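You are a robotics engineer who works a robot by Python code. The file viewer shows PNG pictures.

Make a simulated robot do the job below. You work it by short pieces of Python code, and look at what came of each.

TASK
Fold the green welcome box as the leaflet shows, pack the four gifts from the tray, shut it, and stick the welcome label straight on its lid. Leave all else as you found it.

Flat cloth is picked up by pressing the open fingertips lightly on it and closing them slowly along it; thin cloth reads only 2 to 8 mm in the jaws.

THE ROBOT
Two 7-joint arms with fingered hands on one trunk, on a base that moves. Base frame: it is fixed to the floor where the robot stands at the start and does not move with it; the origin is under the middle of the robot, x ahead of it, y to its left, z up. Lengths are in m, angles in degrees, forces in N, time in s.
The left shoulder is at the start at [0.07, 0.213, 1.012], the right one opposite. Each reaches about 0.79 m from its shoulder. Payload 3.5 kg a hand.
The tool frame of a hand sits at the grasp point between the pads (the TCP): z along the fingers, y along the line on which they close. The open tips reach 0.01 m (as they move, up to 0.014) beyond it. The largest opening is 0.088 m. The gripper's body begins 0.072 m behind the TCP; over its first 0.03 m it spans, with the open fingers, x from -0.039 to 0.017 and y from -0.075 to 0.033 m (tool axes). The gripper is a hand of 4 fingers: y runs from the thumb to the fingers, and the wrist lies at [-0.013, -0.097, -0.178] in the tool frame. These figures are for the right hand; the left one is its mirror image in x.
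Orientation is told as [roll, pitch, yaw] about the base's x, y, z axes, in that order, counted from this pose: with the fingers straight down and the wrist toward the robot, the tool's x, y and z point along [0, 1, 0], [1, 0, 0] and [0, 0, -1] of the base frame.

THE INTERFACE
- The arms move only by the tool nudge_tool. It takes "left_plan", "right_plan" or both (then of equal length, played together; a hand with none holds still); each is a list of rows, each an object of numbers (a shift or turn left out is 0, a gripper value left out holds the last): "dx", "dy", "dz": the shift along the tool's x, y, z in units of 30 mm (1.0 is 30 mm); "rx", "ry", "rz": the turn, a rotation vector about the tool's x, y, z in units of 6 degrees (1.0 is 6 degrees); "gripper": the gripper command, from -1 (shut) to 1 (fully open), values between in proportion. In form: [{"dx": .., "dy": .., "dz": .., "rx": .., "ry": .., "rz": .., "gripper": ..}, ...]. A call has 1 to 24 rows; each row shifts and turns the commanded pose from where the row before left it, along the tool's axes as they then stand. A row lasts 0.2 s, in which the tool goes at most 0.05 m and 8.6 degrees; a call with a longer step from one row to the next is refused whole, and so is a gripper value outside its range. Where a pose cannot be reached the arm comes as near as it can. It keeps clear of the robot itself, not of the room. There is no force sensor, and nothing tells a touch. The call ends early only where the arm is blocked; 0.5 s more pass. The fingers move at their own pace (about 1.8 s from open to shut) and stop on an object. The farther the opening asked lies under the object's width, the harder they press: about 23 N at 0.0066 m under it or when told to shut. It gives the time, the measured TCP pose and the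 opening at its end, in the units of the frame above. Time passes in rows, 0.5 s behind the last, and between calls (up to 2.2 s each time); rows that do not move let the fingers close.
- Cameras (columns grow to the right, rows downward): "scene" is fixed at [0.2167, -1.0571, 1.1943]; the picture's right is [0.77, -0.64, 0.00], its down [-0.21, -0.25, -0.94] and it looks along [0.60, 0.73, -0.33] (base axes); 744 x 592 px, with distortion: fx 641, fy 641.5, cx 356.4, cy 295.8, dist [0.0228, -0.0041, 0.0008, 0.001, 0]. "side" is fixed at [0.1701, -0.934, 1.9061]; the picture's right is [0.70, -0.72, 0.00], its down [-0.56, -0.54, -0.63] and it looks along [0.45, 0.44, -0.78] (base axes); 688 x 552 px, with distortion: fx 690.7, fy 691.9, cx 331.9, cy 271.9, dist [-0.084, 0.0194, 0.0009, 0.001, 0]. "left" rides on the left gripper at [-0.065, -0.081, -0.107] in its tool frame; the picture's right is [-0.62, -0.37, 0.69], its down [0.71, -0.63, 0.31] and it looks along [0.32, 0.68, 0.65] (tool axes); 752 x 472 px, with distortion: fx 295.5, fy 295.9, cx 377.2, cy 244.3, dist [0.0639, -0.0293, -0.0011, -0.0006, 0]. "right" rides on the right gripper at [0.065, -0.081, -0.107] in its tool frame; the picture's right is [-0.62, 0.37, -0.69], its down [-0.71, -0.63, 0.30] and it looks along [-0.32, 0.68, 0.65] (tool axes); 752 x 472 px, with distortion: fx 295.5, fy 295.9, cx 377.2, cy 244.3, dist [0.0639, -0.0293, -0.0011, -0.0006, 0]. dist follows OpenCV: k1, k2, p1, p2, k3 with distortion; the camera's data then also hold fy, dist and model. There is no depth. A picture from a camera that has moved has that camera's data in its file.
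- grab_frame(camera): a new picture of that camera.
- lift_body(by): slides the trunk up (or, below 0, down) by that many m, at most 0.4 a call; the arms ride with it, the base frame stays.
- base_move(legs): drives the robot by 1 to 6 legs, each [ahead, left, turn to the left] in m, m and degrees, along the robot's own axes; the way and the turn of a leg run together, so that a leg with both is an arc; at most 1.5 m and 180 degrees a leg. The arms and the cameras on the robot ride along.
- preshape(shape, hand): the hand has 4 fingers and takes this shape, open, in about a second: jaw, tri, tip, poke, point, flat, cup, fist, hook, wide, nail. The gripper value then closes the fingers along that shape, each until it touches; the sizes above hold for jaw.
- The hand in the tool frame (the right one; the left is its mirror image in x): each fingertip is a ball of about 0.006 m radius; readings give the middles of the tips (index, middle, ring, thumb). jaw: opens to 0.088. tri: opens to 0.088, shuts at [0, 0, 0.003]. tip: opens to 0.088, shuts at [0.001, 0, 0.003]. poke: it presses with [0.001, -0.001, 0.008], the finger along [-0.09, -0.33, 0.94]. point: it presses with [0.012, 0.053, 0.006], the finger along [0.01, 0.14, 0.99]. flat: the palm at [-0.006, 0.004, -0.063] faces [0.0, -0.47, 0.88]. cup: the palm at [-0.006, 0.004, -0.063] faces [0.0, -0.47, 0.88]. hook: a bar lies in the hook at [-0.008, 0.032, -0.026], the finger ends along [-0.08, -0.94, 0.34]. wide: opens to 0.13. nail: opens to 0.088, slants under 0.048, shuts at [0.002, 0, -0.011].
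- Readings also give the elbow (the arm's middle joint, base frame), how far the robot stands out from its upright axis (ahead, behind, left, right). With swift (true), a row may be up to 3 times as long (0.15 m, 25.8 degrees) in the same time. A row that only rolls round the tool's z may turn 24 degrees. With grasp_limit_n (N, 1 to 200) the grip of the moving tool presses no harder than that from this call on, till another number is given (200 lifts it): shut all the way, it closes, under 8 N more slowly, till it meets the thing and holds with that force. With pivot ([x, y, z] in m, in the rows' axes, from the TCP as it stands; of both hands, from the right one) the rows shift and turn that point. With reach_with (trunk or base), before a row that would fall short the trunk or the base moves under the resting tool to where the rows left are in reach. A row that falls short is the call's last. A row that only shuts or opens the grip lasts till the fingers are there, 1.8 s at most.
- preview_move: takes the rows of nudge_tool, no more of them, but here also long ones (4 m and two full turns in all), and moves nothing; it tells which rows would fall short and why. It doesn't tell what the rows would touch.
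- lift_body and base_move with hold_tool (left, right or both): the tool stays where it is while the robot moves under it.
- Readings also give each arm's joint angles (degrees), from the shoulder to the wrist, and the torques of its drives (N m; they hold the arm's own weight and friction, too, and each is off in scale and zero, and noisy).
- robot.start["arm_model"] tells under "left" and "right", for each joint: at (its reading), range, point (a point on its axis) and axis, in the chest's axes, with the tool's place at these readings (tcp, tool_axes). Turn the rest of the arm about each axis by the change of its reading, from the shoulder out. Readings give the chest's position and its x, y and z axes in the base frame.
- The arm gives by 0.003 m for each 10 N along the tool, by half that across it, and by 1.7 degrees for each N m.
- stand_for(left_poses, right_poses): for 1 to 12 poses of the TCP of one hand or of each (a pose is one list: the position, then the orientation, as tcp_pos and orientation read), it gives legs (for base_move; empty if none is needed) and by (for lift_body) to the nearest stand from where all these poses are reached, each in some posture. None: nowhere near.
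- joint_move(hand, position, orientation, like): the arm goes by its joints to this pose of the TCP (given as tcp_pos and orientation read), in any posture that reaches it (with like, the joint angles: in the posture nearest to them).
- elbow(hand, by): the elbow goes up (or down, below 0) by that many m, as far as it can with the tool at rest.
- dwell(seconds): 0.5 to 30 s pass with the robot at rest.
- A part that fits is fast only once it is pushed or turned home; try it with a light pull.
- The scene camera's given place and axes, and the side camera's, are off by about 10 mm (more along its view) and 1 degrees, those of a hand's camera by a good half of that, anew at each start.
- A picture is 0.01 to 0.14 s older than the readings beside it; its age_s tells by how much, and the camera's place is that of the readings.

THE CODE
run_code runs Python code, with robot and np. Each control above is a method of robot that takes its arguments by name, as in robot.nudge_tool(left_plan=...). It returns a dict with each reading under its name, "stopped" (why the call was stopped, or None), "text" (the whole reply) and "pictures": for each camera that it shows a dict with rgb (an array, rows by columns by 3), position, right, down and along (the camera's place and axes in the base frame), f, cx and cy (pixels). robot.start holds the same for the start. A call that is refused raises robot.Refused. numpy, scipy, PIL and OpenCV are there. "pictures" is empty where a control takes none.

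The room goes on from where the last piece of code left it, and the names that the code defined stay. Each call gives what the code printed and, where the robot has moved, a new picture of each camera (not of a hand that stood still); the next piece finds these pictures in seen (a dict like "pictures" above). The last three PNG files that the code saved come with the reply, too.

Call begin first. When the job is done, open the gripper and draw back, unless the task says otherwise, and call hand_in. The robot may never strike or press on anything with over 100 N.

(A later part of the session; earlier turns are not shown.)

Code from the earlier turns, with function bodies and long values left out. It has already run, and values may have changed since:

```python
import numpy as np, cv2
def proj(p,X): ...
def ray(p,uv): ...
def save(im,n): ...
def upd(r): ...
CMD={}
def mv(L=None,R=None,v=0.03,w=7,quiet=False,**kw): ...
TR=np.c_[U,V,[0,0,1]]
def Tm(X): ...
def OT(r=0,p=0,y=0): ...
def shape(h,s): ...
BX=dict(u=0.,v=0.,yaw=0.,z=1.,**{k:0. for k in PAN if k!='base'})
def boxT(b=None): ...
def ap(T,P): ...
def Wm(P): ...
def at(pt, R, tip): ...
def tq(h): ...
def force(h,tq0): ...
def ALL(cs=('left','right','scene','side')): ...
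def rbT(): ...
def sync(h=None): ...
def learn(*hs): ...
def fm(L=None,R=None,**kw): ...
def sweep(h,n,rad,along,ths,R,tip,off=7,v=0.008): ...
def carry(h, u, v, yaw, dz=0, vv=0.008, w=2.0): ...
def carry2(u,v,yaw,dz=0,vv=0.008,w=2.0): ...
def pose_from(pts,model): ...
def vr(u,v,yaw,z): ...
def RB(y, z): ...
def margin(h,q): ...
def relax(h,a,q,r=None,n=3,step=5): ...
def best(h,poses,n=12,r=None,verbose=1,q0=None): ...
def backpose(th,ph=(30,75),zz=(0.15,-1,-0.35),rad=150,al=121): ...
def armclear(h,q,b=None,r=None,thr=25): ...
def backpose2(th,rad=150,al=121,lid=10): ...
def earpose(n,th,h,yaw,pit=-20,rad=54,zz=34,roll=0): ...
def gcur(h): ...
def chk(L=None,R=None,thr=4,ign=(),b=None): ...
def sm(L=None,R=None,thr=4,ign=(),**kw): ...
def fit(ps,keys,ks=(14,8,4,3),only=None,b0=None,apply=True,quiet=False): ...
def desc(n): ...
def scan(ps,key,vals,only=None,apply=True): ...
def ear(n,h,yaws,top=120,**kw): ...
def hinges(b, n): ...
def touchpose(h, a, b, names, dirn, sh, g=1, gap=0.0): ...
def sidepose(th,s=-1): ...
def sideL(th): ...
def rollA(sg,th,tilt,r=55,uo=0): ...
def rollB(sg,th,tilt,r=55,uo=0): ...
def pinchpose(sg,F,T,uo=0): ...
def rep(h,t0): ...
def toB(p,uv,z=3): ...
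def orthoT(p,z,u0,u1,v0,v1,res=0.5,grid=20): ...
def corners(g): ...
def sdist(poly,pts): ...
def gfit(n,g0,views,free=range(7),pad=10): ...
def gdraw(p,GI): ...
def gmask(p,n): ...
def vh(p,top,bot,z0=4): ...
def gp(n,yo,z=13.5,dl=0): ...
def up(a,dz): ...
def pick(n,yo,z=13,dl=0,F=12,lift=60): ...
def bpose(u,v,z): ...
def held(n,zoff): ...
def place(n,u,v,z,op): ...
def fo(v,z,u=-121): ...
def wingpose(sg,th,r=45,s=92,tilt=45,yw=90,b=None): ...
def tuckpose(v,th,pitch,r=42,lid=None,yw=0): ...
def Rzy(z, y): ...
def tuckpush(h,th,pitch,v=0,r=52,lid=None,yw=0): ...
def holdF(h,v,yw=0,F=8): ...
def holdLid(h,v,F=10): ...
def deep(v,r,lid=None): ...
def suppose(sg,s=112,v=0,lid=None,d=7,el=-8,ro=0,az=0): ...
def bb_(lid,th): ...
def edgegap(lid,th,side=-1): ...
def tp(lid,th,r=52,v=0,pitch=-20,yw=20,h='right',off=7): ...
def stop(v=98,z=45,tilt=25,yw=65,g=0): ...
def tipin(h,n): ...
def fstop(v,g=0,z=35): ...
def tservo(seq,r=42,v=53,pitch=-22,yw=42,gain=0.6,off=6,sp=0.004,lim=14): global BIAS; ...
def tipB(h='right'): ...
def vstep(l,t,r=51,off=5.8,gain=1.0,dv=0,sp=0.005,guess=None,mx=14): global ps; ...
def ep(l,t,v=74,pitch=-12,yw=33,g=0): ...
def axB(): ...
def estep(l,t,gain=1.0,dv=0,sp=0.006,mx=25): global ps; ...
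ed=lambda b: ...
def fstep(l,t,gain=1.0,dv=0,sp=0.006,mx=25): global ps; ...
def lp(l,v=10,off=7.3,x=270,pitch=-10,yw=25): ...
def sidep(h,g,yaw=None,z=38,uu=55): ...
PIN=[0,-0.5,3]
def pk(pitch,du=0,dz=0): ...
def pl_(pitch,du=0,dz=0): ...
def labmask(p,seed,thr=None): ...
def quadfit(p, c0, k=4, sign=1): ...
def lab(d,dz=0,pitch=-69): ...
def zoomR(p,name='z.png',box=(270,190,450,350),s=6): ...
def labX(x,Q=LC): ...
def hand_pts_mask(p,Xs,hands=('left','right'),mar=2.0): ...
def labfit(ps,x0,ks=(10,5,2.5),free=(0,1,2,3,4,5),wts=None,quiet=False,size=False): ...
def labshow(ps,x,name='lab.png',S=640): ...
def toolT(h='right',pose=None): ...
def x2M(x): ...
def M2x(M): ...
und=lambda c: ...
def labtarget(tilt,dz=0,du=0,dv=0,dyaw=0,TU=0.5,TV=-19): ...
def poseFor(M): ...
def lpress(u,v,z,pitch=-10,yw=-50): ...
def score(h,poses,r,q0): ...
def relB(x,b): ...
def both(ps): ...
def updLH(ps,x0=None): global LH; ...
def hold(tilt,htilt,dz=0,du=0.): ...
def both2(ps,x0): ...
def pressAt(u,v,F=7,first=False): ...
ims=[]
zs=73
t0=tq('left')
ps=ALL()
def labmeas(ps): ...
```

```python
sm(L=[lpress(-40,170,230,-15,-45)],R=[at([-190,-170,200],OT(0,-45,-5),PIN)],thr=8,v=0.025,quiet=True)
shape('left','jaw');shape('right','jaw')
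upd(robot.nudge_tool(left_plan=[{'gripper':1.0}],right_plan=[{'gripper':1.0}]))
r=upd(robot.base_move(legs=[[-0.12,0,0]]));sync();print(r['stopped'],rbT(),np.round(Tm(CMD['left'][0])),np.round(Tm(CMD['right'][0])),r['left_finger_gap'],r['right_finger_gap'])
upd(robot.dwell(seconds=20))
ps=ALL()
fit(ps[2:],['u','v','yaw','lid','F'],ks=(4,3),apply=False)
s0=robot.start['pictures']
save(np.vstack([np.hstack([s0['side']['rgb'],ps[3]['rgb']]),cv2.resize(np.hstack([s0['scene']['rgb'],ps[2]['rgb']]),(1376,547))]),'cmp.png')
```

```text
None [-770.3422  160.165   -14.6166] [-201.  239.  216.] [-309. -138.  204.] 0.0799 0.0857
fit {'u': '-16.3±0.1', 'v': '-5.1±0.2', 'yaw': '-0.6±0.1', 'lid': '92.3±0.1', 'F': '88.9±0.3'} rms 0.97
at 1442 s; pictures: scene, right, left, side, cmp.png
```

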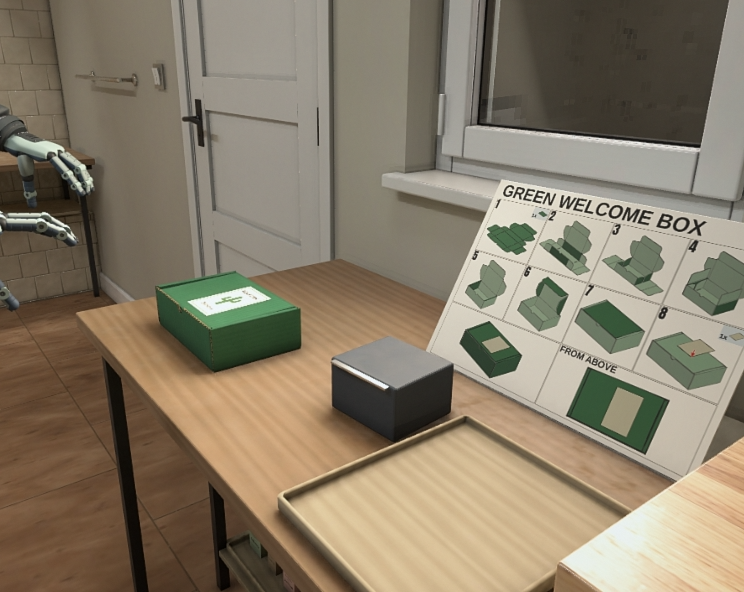

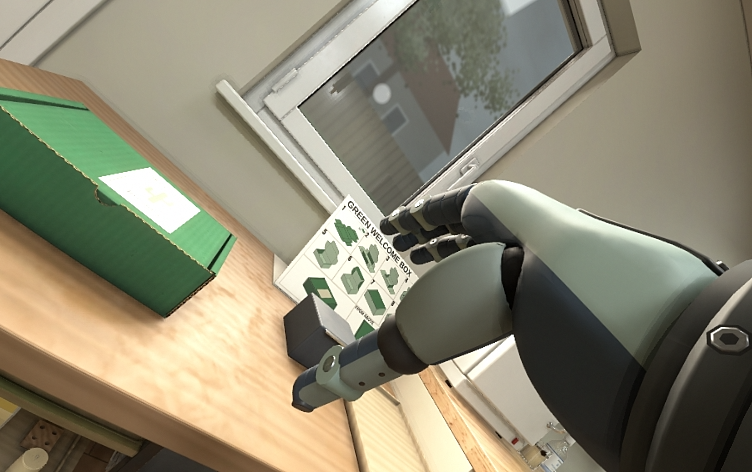

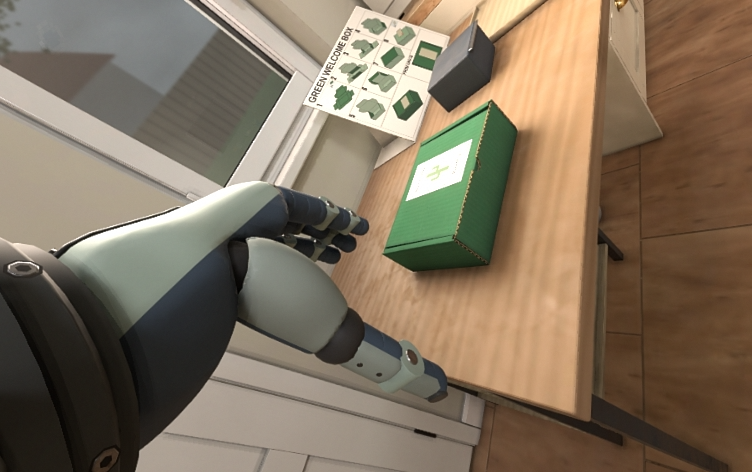

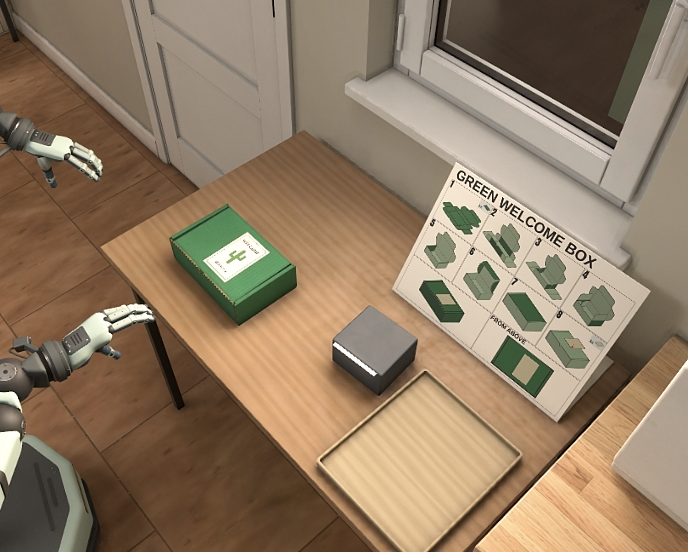

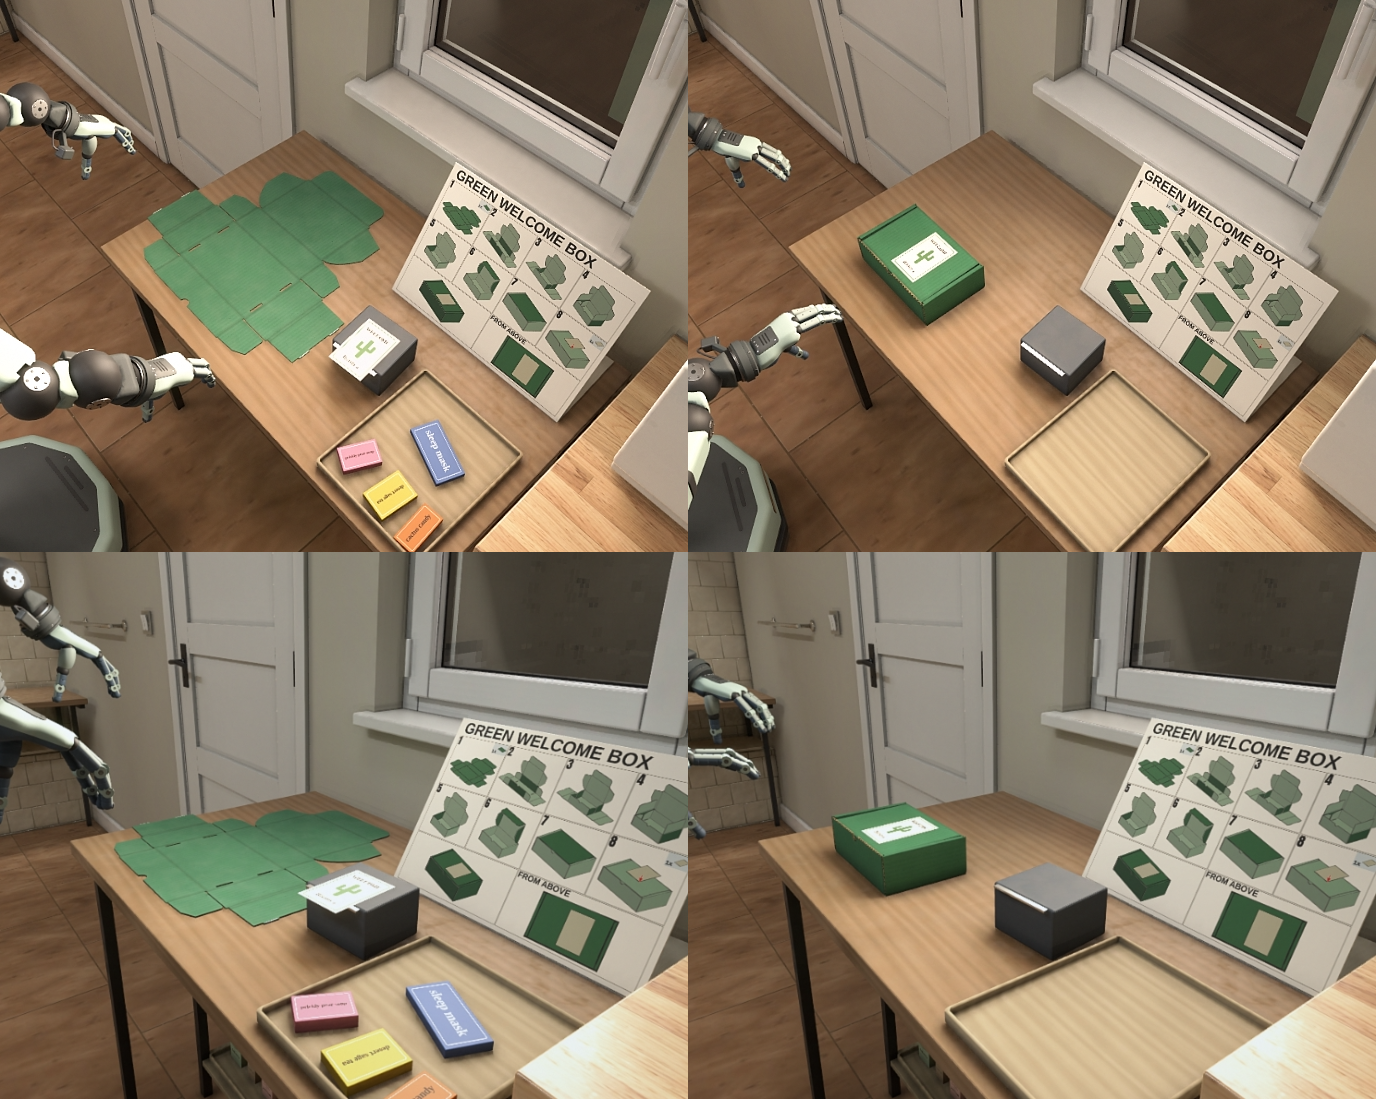

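Request:
hand_in()

```text
Handed in.
```

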